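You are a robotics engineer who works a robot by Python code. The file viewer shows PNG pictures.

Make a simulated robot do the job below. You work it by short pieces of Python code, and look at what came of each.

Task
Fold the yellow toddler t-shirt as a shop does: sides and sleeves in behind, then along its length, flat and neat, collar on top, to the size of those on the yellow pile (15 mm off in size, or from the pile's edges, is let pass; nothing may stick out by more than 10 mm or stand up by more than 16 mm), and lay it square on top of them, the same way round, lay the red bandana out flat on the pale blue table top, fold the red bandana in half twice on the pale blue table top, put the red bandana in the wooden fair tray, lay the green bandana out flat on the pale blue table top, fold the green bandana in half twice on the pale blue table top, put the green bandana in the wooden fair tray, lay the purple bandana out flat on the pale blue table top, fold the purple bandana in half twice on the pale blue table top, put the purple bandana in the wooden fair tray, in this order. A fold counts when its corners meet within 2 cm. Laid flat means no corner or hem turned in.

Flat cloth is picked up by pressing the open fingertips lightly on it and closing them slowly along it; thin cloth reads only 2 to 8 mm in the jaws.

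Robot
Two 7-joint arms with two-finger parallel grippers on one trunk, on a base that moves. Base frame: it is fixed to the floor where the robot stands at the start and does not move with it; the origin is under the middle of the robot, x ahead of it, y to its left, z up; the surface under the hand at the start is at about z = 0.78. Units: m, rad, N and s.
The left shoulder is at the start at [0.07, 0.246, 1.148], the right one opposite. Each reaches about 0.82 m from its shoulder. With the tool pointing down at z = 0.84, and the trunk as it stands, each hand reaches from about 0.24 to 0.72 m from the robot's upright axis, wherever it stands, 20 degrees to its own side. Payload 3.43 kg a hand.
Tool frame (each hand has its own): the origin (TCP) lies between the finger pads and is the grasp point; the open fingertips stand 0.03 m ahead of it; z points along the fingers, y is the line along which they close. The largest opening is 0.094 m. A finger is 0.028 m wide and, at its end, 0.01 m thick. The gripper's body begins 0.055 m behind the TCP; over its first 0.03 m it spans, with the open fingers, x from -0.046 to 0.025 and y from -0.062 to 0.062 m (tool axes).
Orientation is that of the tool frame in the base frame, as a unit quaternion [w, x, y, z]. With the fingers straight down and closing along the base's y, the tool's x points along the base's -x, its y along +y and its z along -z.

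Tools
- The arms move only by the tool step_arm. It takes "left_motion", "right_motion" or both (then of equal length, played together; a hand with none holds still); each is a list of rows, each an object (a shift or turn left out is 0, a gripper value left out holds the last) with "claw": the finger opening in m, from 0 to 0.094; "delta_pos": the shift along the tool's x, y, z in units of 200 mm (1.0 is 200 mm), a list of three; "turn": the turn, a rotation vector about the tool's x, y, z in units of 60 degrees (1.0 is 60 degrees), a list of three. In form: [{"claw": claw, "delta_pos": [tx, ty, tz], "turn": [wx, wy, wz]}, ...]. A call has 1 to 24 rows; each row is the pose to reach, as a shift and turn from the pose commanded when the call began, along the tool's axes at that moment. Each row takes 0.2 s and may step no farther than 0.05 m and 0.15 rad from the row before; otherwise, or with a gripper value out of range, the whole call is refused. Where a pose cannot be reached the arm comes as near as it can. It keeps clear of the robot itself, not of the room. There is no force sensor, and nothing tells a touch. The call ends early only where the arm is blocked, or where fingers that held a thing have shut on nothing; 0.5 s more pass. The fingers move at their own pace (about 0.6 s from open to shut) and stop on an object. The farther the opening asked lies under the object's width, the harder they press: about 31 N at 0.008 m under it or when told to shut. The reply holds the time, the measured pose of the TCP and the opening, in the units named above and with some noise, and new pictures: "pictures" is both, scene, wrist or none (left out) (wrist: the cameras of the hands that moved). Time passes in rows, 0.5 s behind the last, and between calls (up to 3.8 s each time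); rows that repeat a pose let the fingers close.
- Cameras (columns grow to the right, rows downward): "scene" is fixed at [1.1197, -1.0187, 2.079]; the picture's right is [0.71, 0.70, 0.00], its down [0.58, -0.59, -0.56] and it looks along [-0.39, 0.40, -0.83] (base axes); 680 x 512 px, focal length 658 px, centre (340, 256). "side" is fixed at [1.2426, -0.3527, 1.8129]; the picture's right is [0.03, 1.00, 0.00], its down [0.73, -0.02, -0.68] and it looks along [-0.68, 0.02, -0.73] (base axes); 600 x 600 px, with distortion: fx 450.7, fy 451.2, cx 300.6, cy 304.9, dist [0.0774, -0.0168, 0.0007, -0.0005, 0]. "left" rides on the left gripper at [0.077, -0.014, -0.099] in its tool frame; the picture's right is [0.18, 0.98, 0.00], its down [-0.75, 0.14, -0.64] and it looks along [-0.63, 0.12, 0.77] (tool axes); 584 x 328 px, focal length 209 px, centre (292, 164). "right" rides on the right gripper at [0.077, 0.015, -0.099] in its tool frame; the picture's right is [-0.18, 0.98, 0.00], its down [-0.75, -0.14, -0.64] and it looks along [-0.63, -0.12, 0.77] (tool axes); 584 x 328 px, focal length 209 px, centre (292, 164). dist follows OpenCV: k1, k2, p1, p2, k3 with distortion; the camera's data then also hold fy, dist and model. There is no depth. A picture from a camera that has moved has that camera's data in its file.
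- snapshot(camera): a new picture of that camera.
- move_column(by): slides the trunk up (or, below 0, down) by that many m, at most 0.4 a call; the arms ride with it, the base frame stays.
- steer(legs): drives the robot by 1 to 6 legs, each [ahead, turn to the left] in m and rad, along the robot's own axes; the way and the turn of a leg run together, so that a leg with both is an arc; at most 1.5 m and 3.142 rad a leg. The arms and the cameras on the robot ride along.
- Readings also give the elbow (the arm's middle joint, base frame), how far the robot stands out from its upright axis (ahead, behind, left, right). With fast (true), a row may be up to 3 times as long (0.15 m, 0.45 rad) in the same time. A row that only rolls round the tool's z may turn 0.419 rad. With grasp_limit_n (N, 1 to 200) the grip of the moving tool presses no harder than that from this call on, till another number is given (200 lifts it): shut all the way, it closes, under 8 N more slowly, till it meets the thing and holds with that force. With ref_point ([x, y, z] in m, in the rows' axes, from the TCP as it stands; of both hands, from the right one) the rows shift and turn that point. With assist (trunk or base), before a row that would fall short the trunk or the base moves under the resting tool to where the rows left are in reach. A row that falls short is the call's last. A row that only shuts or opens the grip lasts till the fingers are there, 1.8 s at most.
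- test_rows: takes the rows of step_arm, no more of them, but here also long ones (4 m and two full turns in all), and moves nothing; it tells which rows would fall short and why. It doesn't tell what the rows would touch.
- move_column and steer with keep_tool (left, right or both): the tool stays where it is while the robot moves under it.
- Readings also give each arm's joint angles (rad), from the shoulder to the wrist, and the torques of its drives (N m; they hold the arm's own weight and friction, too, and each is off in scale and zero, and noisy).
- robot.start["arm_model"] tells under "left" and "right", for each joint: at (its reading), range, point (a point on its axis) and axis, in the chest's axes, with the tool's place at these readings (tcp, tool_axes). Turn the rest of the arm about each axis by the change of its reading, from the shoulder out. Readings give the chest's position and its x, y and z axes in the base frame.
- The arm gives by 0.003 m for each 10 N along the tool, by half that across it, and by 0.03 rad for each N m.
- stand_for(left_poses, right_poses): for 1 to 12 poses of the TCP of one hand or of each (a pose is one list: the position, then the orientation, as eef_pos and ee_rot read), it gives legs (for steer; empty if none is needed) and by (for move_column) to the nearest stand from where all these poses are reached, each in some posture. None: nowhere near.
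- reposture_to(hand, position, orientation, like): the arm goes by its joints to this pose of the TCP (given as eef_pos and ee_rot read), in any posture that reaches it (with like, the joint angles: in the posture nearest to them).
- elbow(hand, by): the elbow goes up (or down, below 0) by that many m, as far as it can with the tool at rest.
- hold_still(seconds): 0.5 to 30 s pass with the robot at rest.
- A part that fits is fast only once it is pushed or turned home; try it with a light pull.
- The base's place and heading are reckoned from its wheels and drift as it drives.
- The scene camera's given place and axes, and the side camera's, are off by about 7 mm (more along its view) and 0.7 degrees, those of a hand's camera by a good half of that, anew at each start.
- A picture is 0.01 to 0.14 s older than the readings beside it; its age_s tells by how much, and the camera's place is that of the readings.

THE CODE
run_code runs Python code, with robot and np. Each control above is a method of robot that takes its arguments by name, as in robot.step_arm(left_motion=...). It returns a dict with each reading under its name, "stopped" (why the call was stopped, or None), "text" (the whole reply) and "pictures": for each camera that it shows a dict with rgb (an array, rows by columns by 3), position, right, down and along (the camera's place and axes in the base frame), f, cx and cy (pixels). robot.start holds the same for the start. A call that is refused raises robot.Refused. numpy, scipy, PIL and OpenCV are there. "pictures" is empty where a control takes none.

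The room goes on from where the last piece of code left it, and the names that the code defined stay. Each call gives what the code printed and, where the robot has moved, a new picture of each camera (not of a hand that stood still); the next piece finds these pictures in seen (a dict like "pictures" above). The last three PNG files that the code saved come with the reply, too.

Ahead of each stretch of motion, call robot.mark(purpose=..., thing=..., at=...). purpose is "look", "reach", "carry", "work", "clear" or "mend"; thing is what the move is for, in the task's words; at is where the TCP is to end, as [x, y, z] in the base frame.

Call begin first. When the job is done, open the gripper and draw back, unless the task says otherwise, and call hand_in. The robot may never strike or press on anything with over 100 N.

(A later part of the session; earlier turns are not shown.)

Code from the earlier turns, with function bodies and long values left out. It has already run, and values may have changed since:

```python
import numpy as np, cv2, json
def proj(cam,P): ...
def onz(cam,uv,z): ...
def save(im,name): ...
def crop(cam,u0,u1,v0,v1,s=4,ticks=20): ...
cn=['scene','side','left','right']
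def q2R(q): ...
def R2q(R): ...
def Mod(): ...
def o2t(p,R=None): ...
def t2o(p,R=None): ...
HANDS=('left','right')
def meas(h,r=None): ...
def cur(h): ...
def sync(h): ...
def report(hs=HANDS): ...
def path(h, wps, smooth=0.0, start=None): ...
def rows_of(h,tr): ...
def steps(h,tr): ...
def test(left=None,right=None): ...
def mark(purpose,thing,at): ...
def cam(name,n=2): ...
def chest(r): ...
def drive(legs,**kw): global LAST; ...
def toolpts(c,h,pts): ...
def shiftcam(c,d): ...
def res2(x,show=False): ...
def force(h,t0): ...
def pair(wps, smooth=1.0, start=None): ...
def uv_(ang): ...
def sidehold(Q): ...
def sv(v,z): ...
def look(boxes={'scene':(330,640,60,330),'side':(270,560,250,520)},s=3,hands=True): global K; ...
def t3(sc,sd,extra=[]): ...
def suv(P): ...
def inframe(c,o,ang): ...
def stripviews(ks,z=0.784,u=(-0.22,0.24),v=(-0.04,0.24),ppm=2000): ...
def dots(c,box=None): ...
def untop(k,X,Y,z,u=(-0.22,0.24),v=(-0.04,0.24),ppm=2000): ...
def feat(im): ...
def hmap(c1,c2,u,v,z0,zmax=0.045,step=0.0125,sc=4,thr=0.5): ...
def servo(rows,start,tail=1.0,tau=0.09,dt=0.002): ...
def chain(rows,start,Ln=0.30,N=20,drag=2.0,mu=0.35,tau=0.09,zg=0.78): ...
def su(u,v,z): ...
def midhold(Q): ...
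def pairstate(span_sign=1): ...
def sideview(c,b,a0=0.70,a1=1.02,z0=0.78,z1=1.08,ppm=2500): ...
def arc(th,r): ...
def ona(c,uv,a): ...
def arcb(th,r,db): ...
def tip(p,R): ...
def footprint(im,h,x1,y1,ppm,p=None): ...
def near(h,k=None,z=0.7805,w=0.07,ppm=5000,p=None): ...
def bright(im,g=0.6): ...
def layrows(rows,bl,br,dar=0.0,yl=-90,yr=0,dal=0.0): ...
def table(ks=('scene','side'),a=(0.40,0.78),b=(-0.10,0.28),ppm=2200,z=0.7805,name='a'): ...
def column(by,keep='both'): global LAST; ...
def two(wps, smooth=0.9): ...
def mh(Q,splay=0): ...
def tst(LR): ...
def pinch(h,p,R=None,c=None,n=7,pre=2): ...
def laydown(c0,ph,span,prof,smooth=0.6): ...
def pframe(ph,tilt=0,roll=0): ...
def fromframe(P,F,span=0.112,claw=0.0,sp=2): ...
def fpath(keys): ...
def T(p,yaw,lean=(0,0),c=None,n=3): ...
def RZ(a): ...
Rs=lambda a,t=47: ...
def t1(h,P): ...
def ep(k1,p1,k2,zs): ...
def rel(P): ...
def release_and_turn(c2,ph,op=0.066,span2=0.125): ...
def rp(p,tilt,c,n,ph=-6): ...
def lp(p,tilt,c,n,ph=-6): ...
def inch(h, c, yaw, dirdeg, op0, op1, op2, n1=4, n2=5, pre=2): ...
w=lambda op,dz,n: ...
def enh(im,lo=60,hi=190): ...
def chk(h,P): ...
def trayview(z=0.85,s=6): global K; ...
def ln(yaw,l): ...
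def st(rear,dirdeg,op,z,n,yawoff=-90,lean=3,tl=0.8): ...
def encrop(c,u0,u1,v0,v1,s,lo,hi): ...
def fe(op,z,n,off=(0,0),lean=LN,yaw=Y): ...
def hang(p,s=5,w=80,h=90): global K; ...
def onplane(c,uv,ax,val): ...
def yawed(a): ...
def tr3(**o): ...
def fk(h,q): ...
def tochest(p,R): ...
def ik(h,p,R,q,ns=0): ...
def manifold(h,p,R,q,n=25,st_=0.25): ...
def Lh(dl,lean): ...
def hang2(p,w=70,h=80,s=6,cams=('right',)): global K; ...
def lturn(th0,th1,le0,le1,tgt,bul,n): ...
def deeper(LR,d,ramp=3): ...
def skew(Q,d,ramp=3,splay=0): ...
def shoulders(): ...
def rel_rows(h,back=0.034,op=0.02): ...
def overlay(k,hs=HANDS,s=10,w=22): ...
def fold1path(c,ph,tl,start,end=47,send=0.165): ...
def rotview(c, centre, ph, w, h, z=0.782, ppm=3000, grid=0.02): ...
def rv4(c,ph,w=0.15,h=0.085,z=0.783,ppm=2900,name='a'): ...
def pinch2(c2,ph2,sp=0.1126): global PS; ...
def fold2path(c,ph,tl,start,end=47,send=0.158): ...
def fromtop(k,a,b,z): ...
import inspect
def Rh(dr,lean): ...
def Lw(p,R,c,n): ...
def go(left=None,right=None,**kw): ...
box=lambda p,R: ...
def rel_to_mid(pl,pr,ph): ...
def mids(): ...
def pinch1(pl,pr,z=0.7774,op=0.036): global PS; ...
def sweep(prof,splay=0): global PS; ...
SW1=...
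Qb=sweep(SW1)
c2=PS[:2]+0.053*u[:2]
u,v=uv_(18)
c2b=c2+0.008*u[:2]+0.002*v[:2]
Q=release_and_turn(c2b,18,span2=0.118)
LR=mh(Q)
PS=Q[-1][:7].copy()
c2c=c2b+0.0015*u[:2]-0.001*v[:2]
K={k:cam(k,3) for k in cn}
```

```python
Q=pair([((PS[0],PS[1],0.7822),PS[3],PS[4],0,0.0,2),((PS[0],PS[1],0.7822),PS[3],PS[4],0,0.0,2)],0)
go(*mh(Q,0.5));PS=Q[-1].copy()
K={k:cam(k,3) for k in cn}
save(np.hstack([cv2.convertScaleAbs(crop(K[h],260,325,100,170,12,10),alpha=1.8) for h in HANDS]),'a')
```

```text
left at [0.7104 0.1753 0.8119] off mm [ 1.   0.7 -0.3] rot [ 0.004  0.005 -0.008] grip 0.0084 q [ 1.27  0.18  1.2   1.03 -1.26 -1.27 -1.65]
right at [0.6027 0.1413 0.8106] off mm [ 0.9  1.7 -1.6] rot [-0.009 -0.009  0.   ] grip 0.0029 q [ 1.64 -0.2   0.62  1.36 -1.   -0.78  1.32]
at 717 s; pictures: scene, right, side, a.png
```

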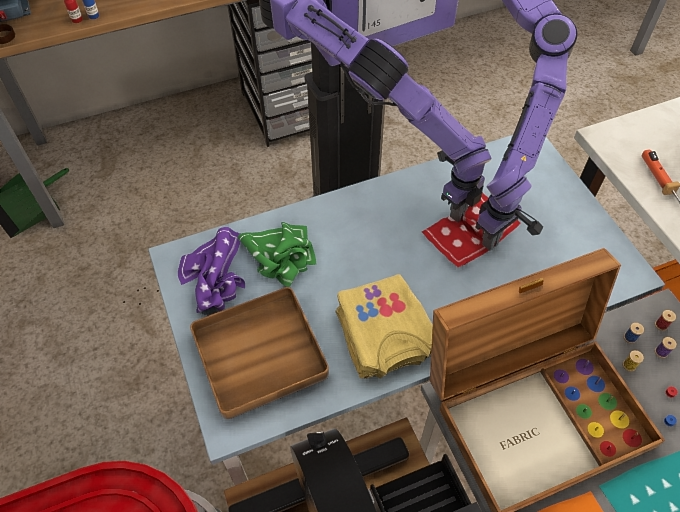

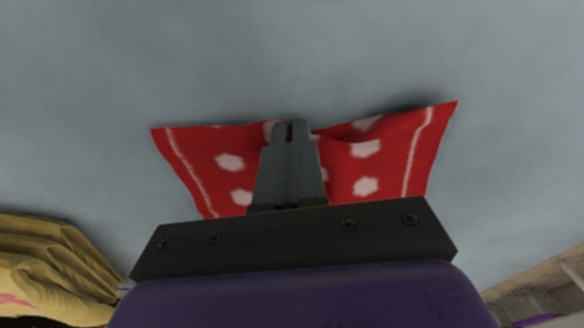

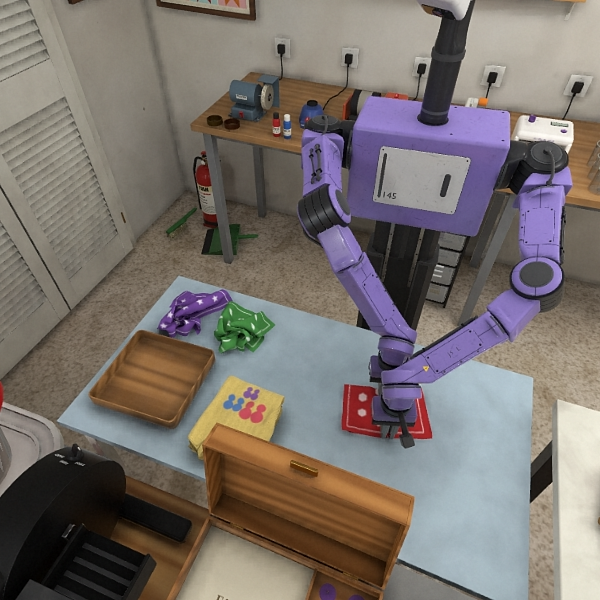

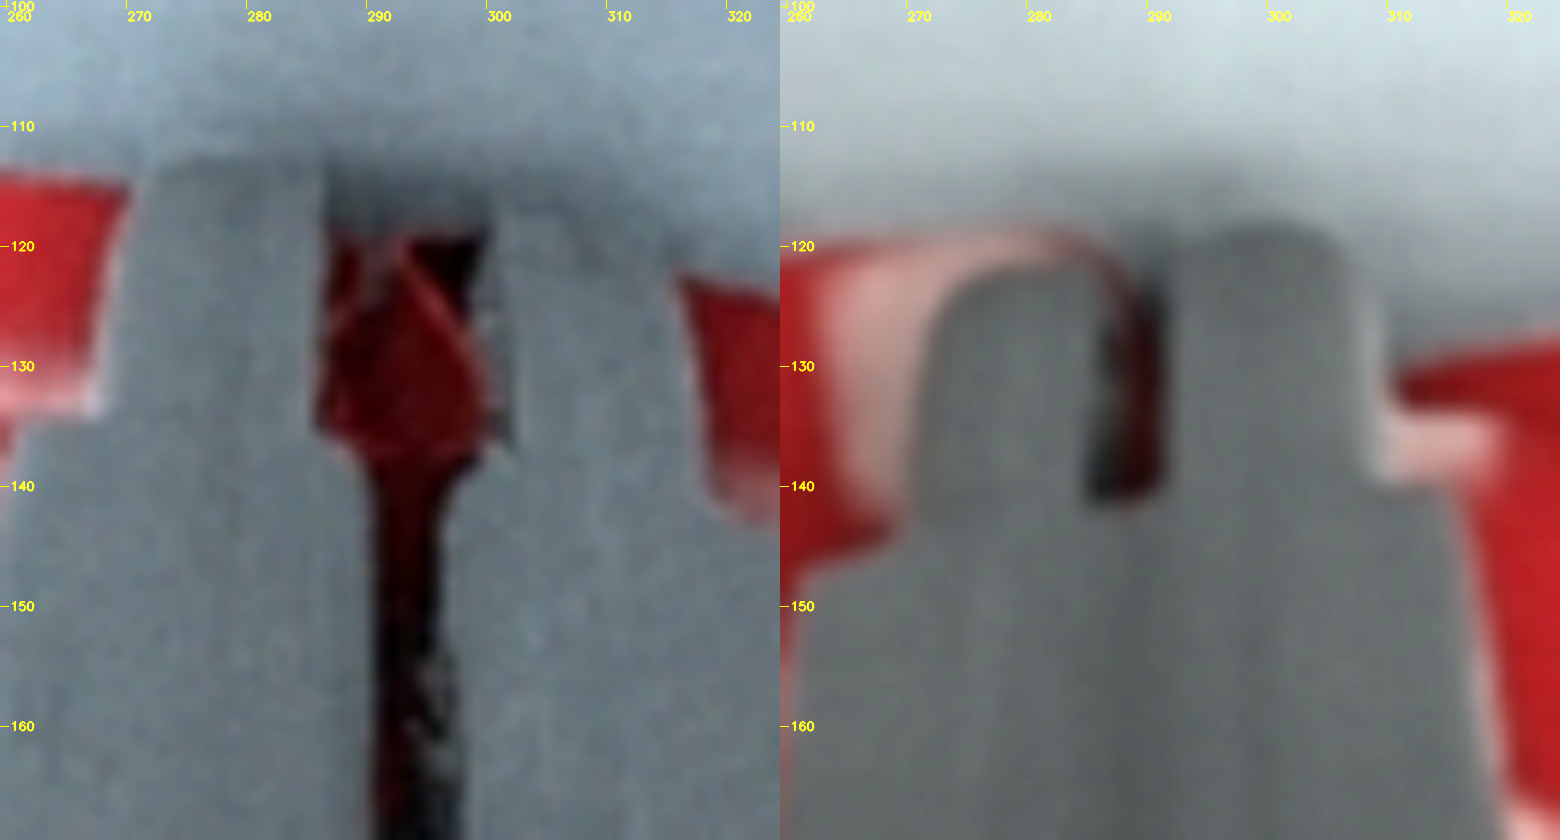

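```python
K={k:cam(k,4) for k in cn}
rv4(c2c,18,ppm=2900)
u2,v2=uv_(-72)
for h,px in(('left',[(124,97),(434,159)]),('right',[(150,129),(458,100)])):
    p,R=meas(h);t=p+0.03*R[:,2]
    c=[onz(K[h],np.array(q)+.5,0.782) for q in px];print(h,[(round((x-t)@u2,4),round((x-t)@v2,4)) for x in c])
```

```text
left [(-0.1077, 0.0077), (0.1136, -0.002)]
right [(0.0957, -0.0216), (-0.1095, -0.0076)]
at 717 s; pictures: a.png
```

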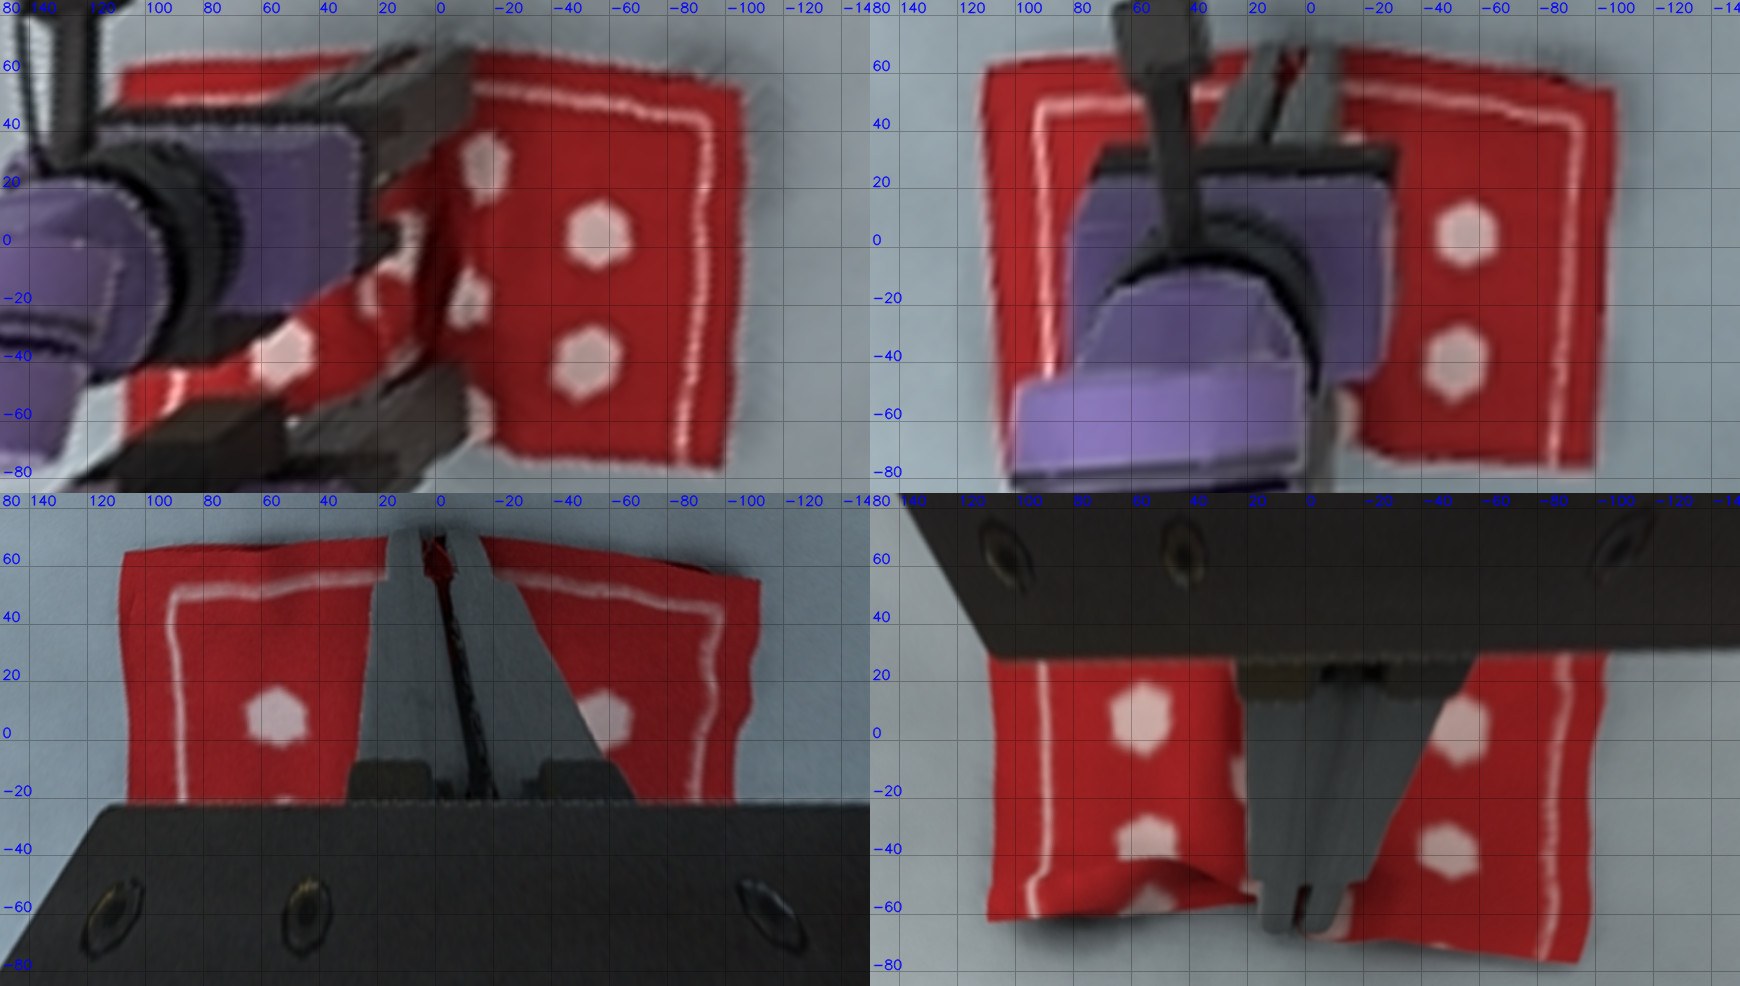

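```python
p,R,_=cur('left');p0=p.copy();p0[2]=0.8082;d=0.0037*u2
Lp=path('left',[(p0+[0,0,0.007],R,0.0,1),(p0+d+[0,0,0.007],R,0.021,2),(None,None,0.021,1),(p0+d,R,0.021,2),(None,None,0.021,1),(None,None,0.0,5),(None,None,0.0,1),(p0+d+[0,0,0.004],R,0.0,2),(None,None,0.0,1)],0)
mark('mend','red bandana',Lp[-1][0]);go(Lp)
K={k:cam(k,3) for k in cn}
save(np.hstack([cv2.convertScaleAbs(crop(K[h],260,325,100,170,12,10),alpha=1.8) for h in HANDS]),'b')
rv4(c2c,18)
```

```text
left at [0.7115 0.1728 0.8118] off mm [ 1.   1.7 -0.4] rot [ 0.004  0.001 -0.006] grip 0.0078 q [ 1.28  0.17  1.19  1.02 -1.25 -1.26 -1.65]
at 722 s; pictures: scene, side, b.png, a.png
```

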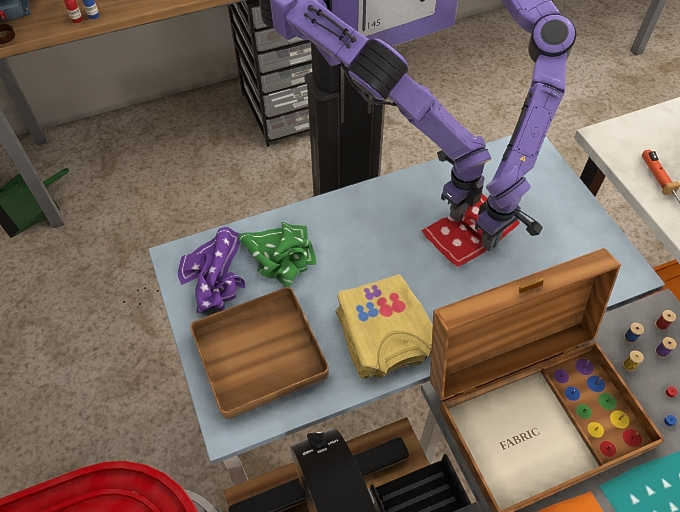

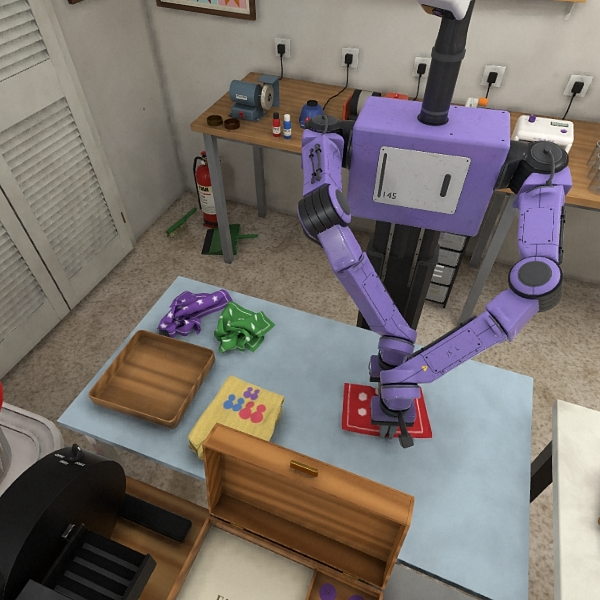

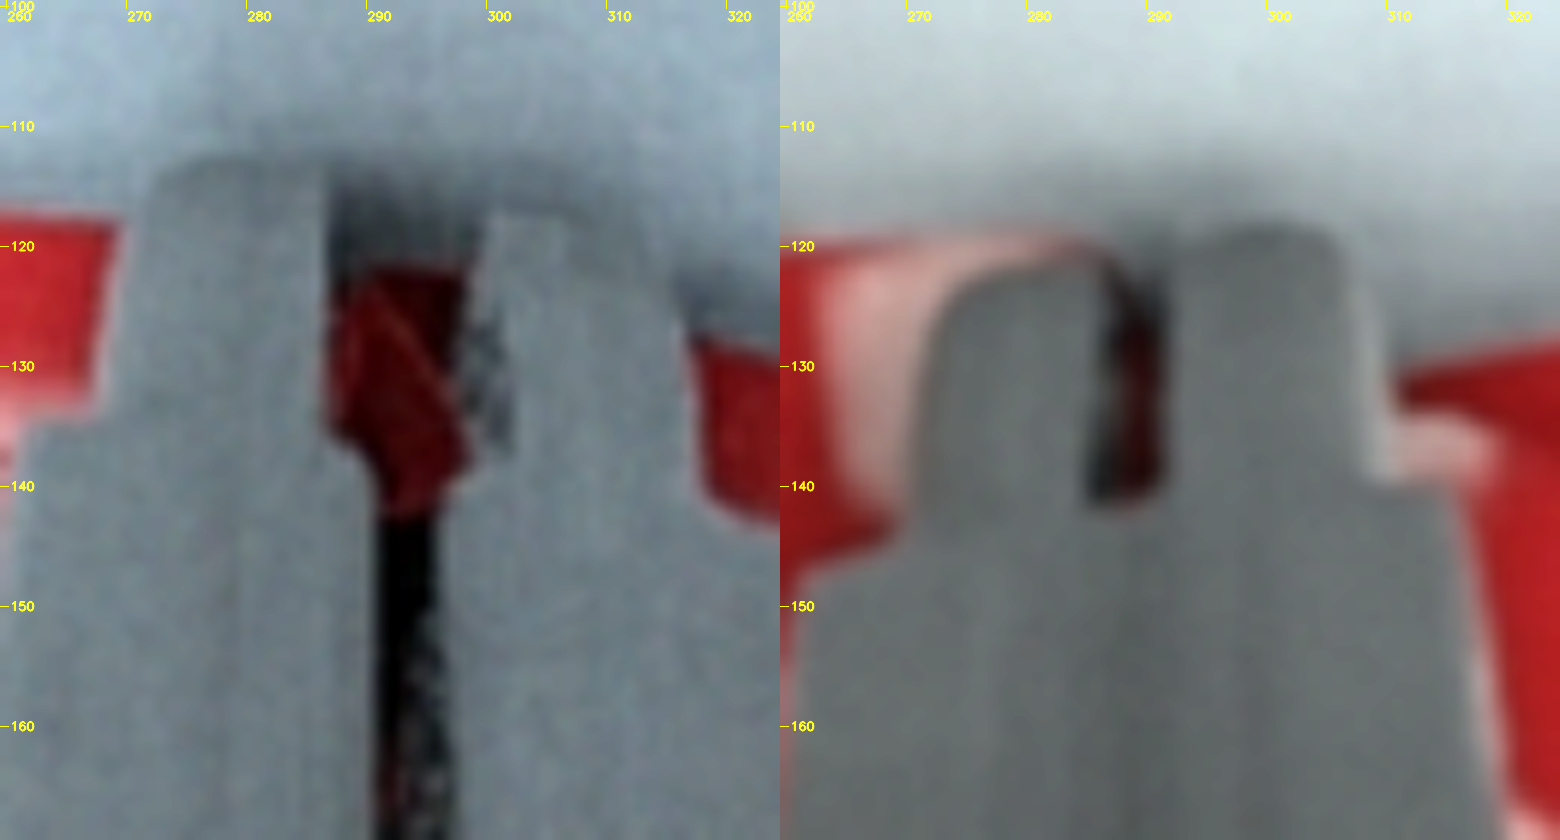

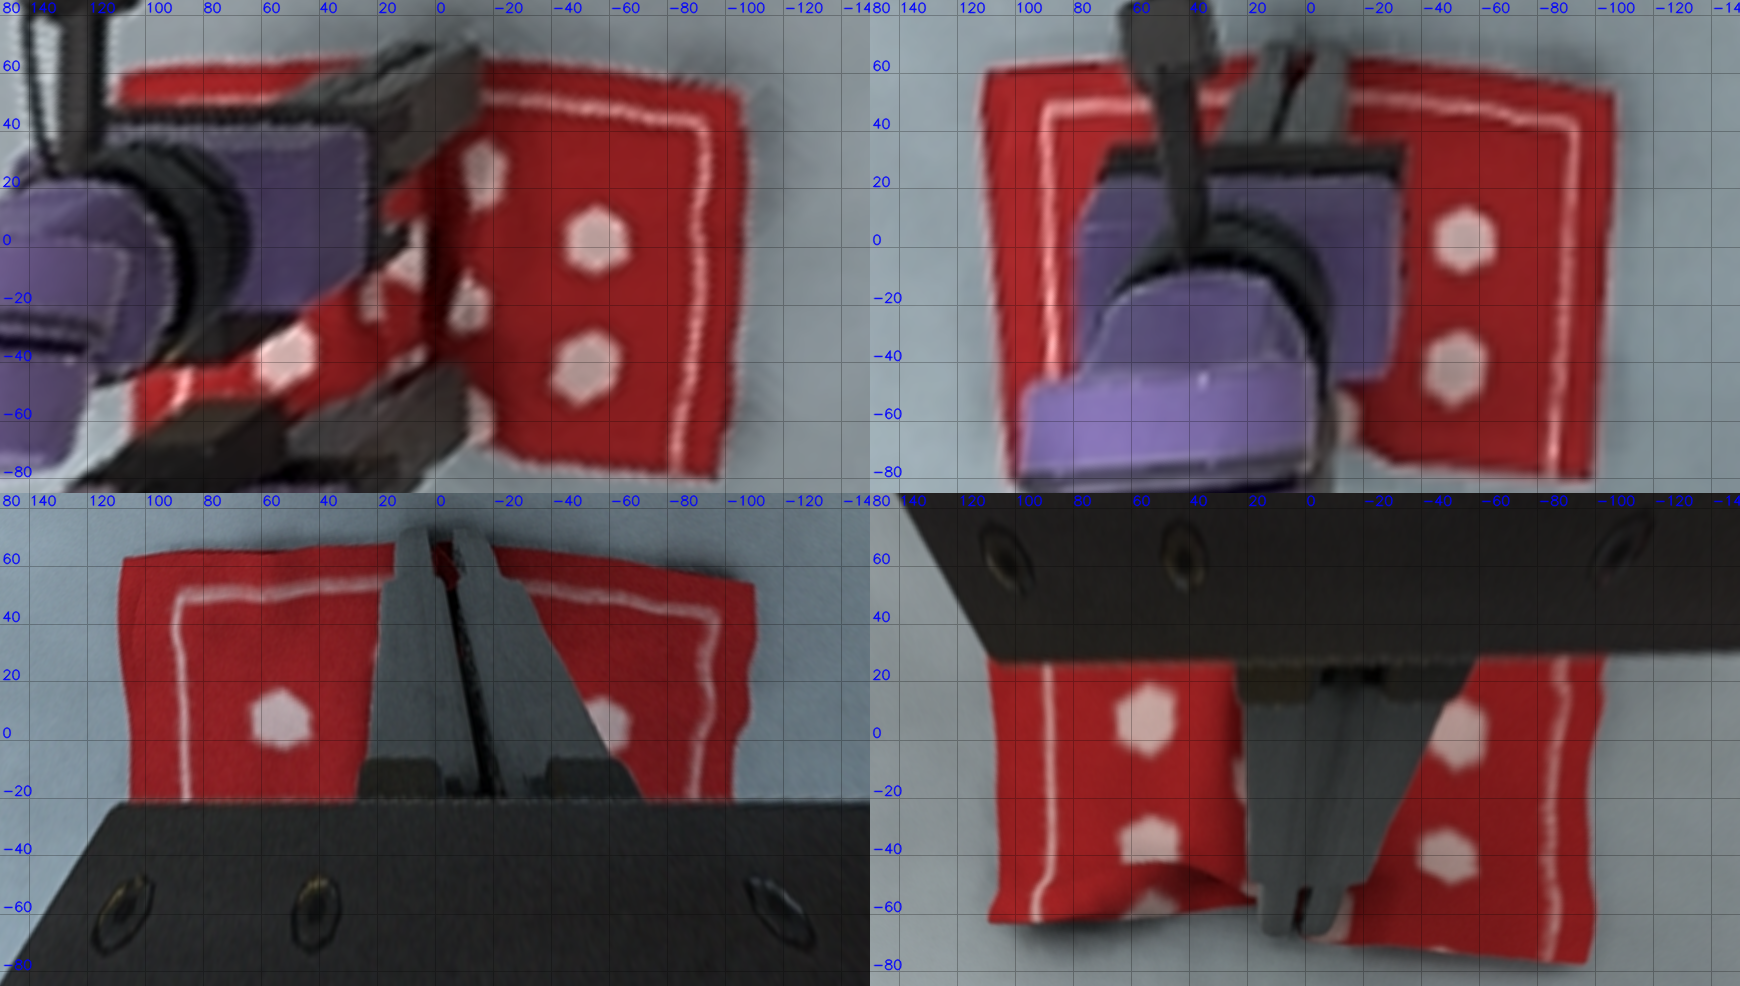

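```python
c=cam('left',16)
im=crop(c,278,310,114,150,26,5).astype(float)
r=np.clip((im[...,0]-np.minimum(im[...,1],60))*2.6,0,255).astype(np.uint8)
save(np.hstack([cv2.convertScaleAbs(im.astype(np.uint8),alpha=2.4),np.dstack([r]*3)]),'a')
K={k:cam(k,6) for k in ('scene','side')}
p=np.array([0.66,0.158,0.79]);u0,v0=proj(K['side'],p).astype(int);u1,v1=proj(K['scene'],p).astype(int)
save(np.hstack([bright(crop(K['side'],u0-25,u0+25,v0-25,v0+35,15,10)),bright(crop(K['scene'],u1-30,u1+30,v1-30,v1+30,15,10))]),'b')
p,R=meas('left')
for y in(-0.0045,0.0045):
  for z in (0.03,0.02,0.01,0.0): print(y,z,np.round(proj(c,p+R@[0.009,y,z])-.5,1),np.round(proj(c,p+R@[-0.009,y,z])-.5,1))
```

```text
-0.0045 0.03 [286.4 121.5] [282.2 143.1]
-0.0045 0.02 [286.1 128.9] [281.7 151.2]
-0.0045 0.01 [285.8 137.2] [281.2 160.1]
-0.0045 0.0 [285.5 146.7] [280.6 170. ]
0.0045 0.03 [299.3 123.7] [294.2 145. ]
0.0045 0.02 [299.8 131.2] [294.3 153.1]
0.0045 0.01 [300.3 139.6] [294.5 162. ]
0.0045 0.0 [300.9 149.1] [294.8 172. ]
at 722 s; pictures: a.png, b.png
```

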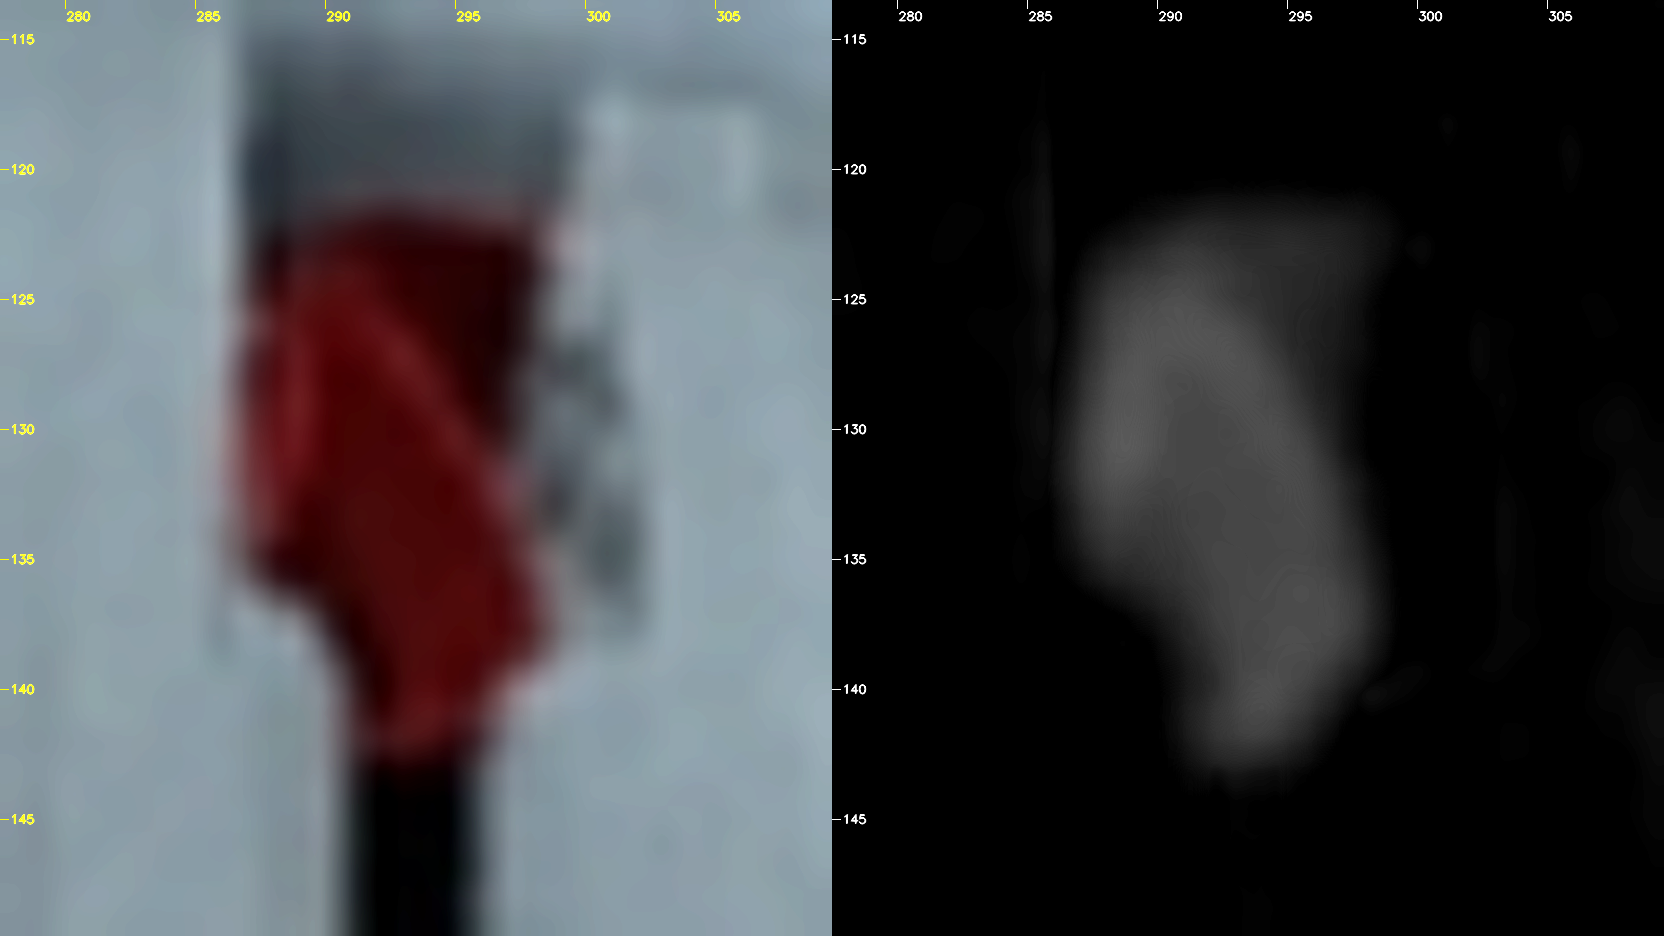

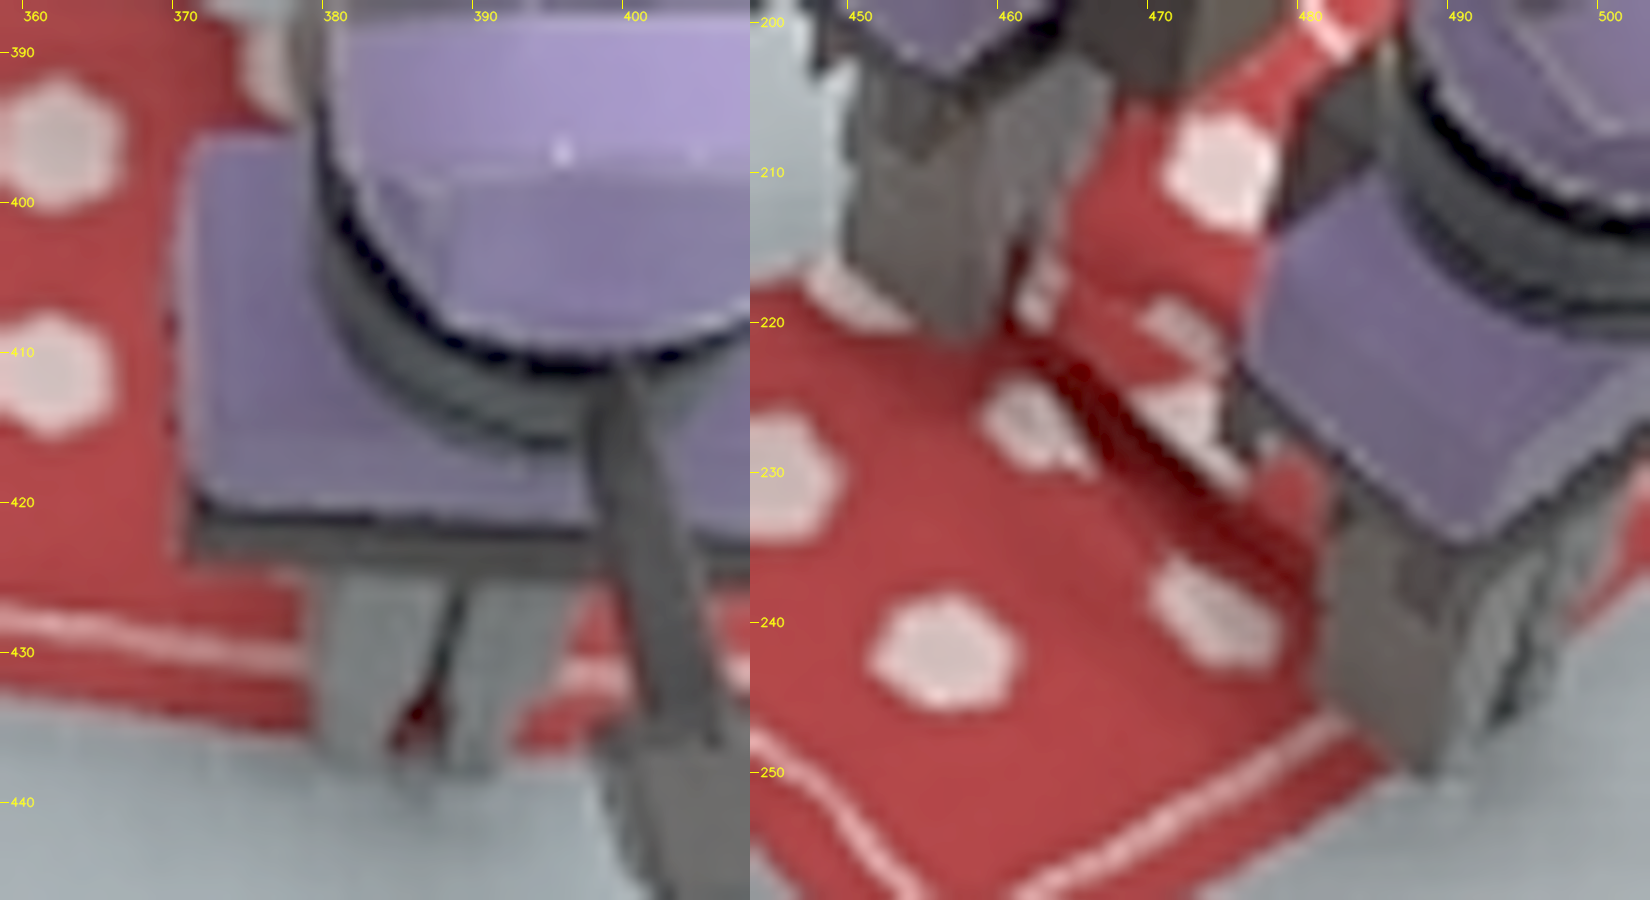

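```python
p,R,_=cur('left')
Lp=path('left',[(p+[0,0,0.003],R,0.0,1),(None,None,0.014,1),(p+[0,0,0.003]+0.006*v2,R,0.014,2),(None,None,0.0,1),(None,None,0.0,2)],0)
go(Lp)
K={k:cam(k,3) for k in cn}
save(np.hstack([cv2.convertScaleAbs(crop(K[h],260,325,100,170,12,10),alpha=1.8) for h in HANDS]),'b')
rv4(c2c,18)
```

```text
left at [0.7165 0.1747 0.8143] off mm [ 0.3  1.7 -0.9] rot [ 0.004  0.001 -0.006] grip 0.0075 q [ 1.28  0.16  1.2   1.   -1.24 -1.26 -1.66]
at 724 s; pictures: scene, left, side, b.png, a.png
```

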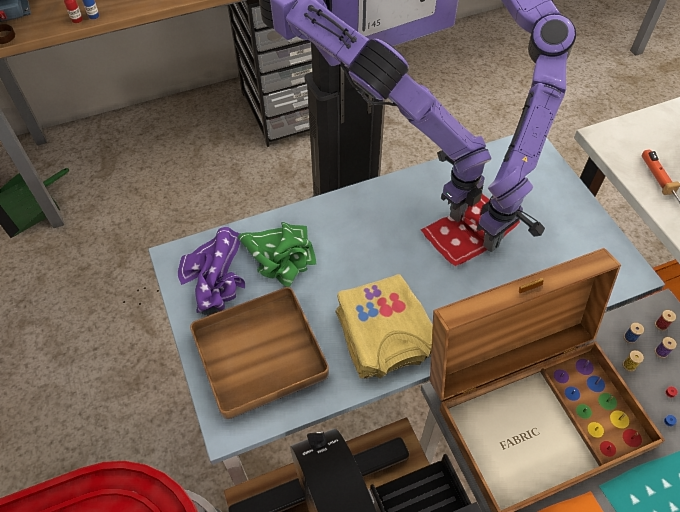

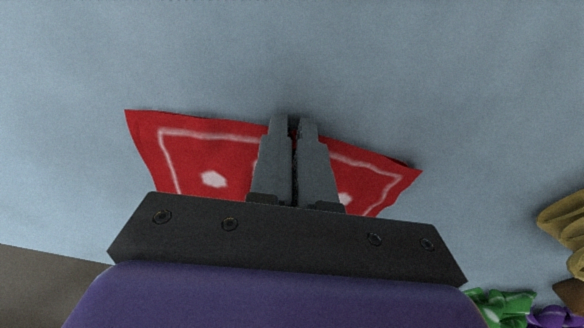

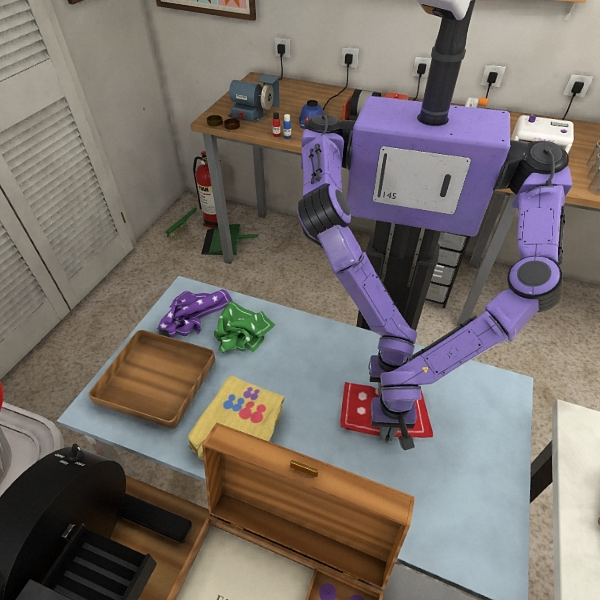

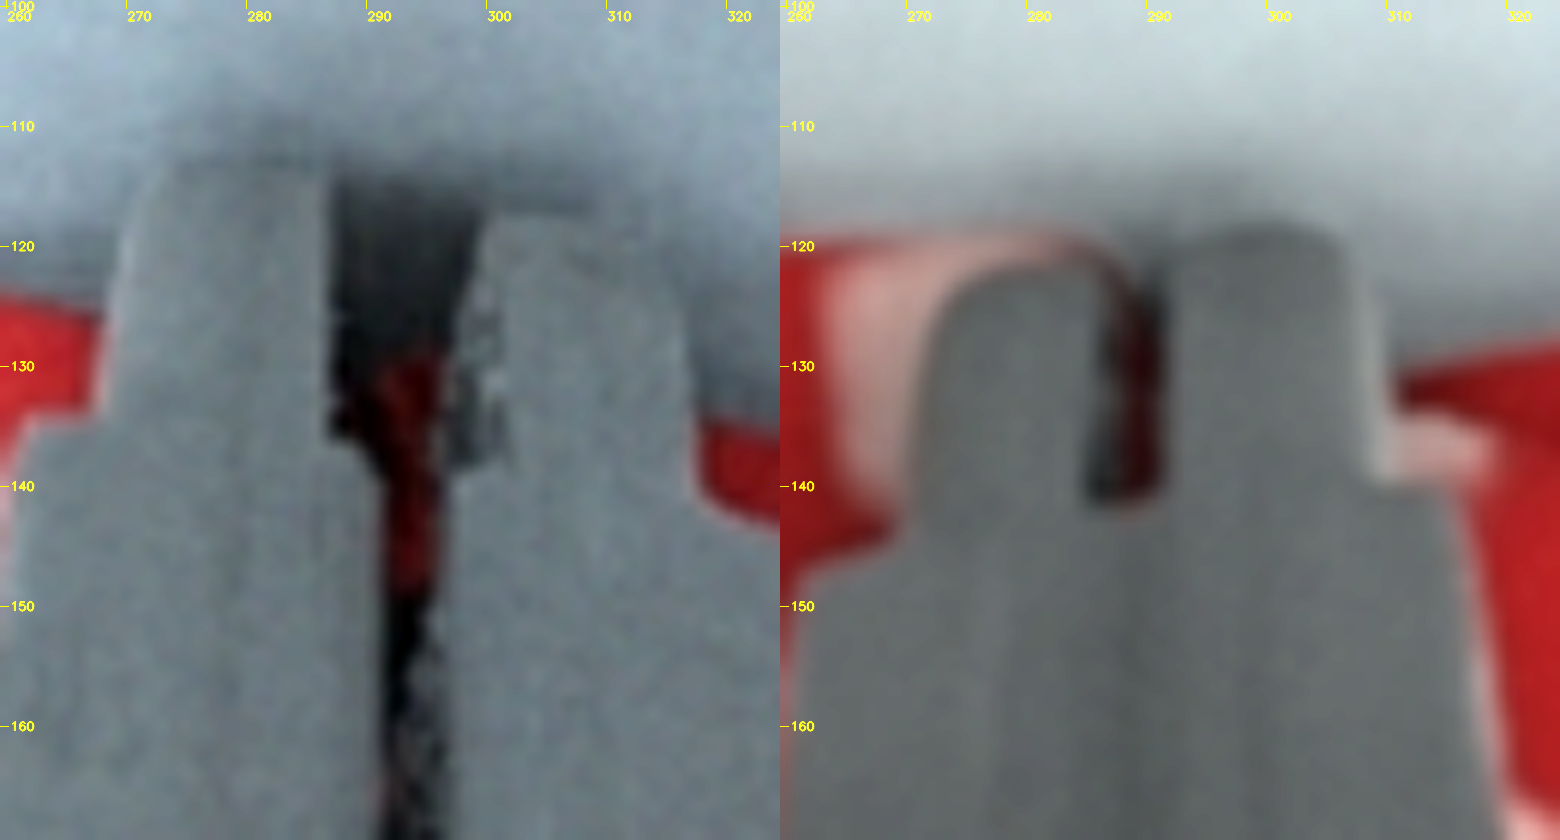

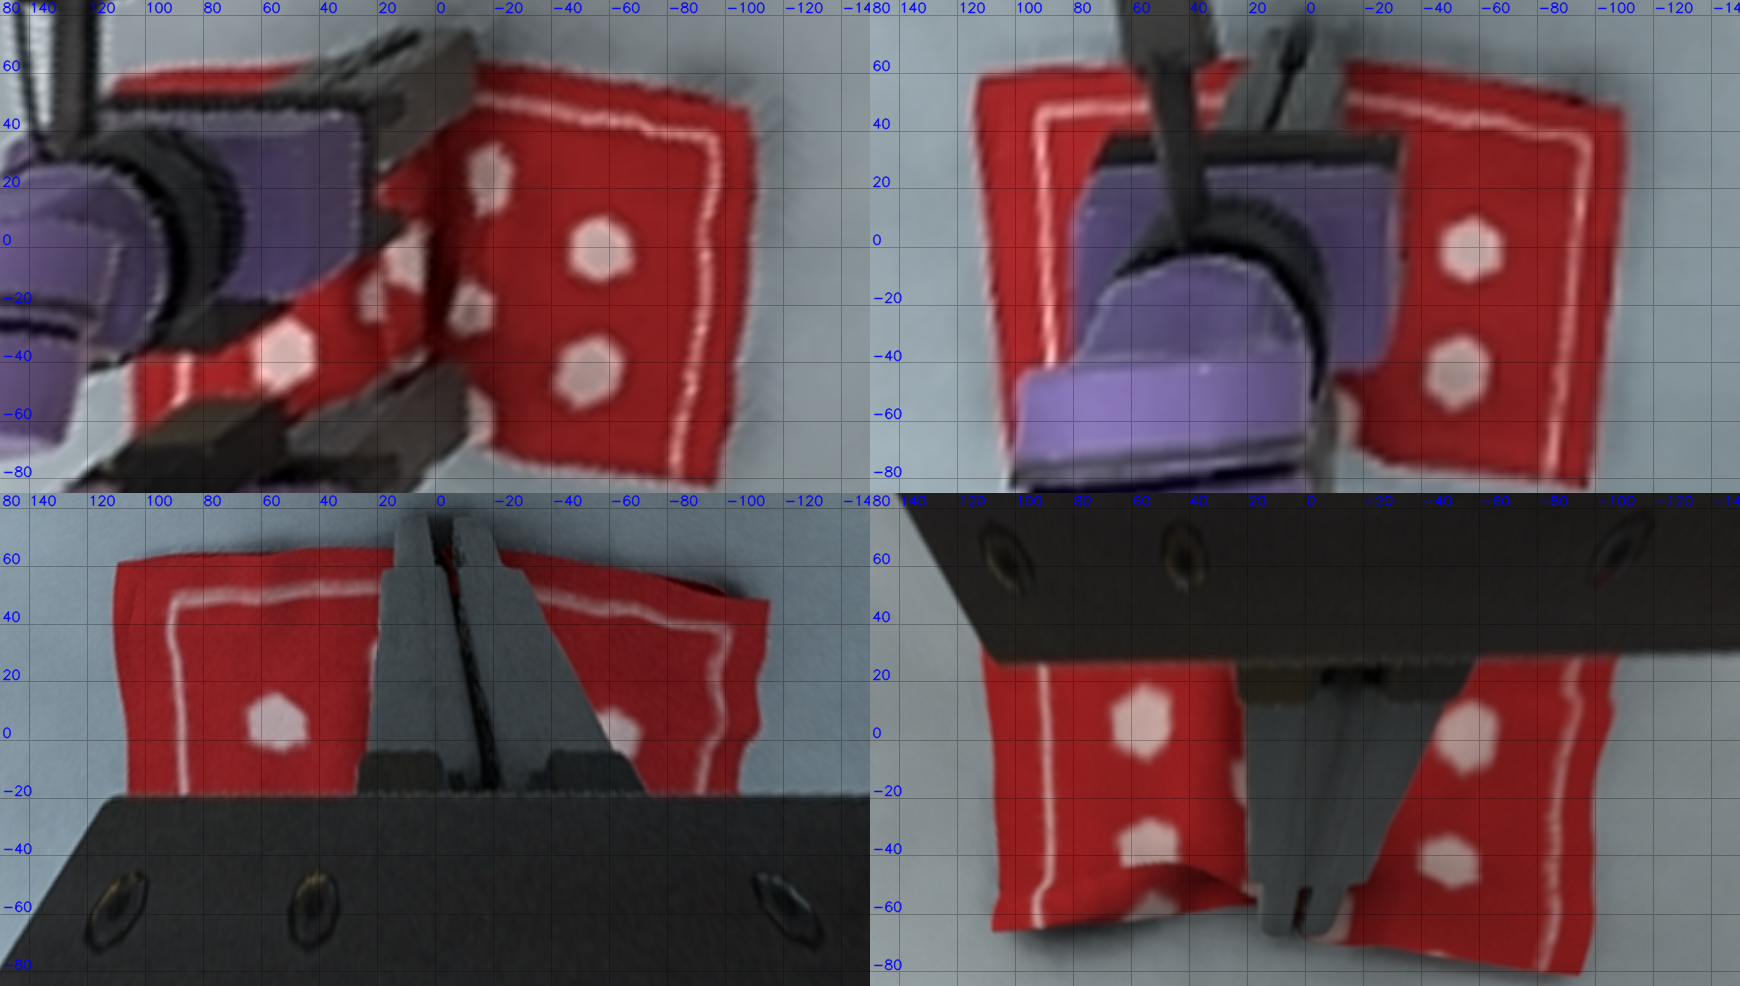

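```python
tl=cur('left')[0]+0.03*cur('left')[1][:,2];tr_=cur('right')[0]+0.03*cur('right')[1][:,2];d=tl-tr_
PS=np.array([*((tl+tr_)/2),np.degrees(np.arctan2(d[1],d[0]))-90,np.linalg.norm(d[:2]),0,0.0]);print(PS)
Q=pair([((PS[0],PS[1],0.818),PS[3],PS[4],0,0.0,4)],0)
LR=mh(Q,0.5);mark('work','red bandana',LR[1][-1][0]);go(*LR);PS=Q[-1].copy()
K={k:cam(k,3) for k in cn}
save(np.vstack([bright(crop(K[h],120,460,50,190,5,10)) for h in HANDS]),'b')
rv4(c2c,18)
```

```text
[  0.65897515   0.15628129   0.78370057 -73.78689417   0.1186577
   0.           0.        ]
left at [0.7166 0.175  0.8468] off mm [ 0.4  2.1 -1.2] rot [ 0.004  0.    -0.001] grip 0.0075 q [ 1.35  0.21  1.22  1.11 -1.22 -1.32 -1.63]
right at [0.602  0.1409 0.8455] off mm [ 0.3  1.2 -2.5] rot [-0.01  -0.007  0.005] grip 0.0029 q [ 1.75 -0.18  0.65  1.46 -0.95 -0.8   1.35]
at 725 s; pictures: scene, right, left, side, b.png, a.png
```

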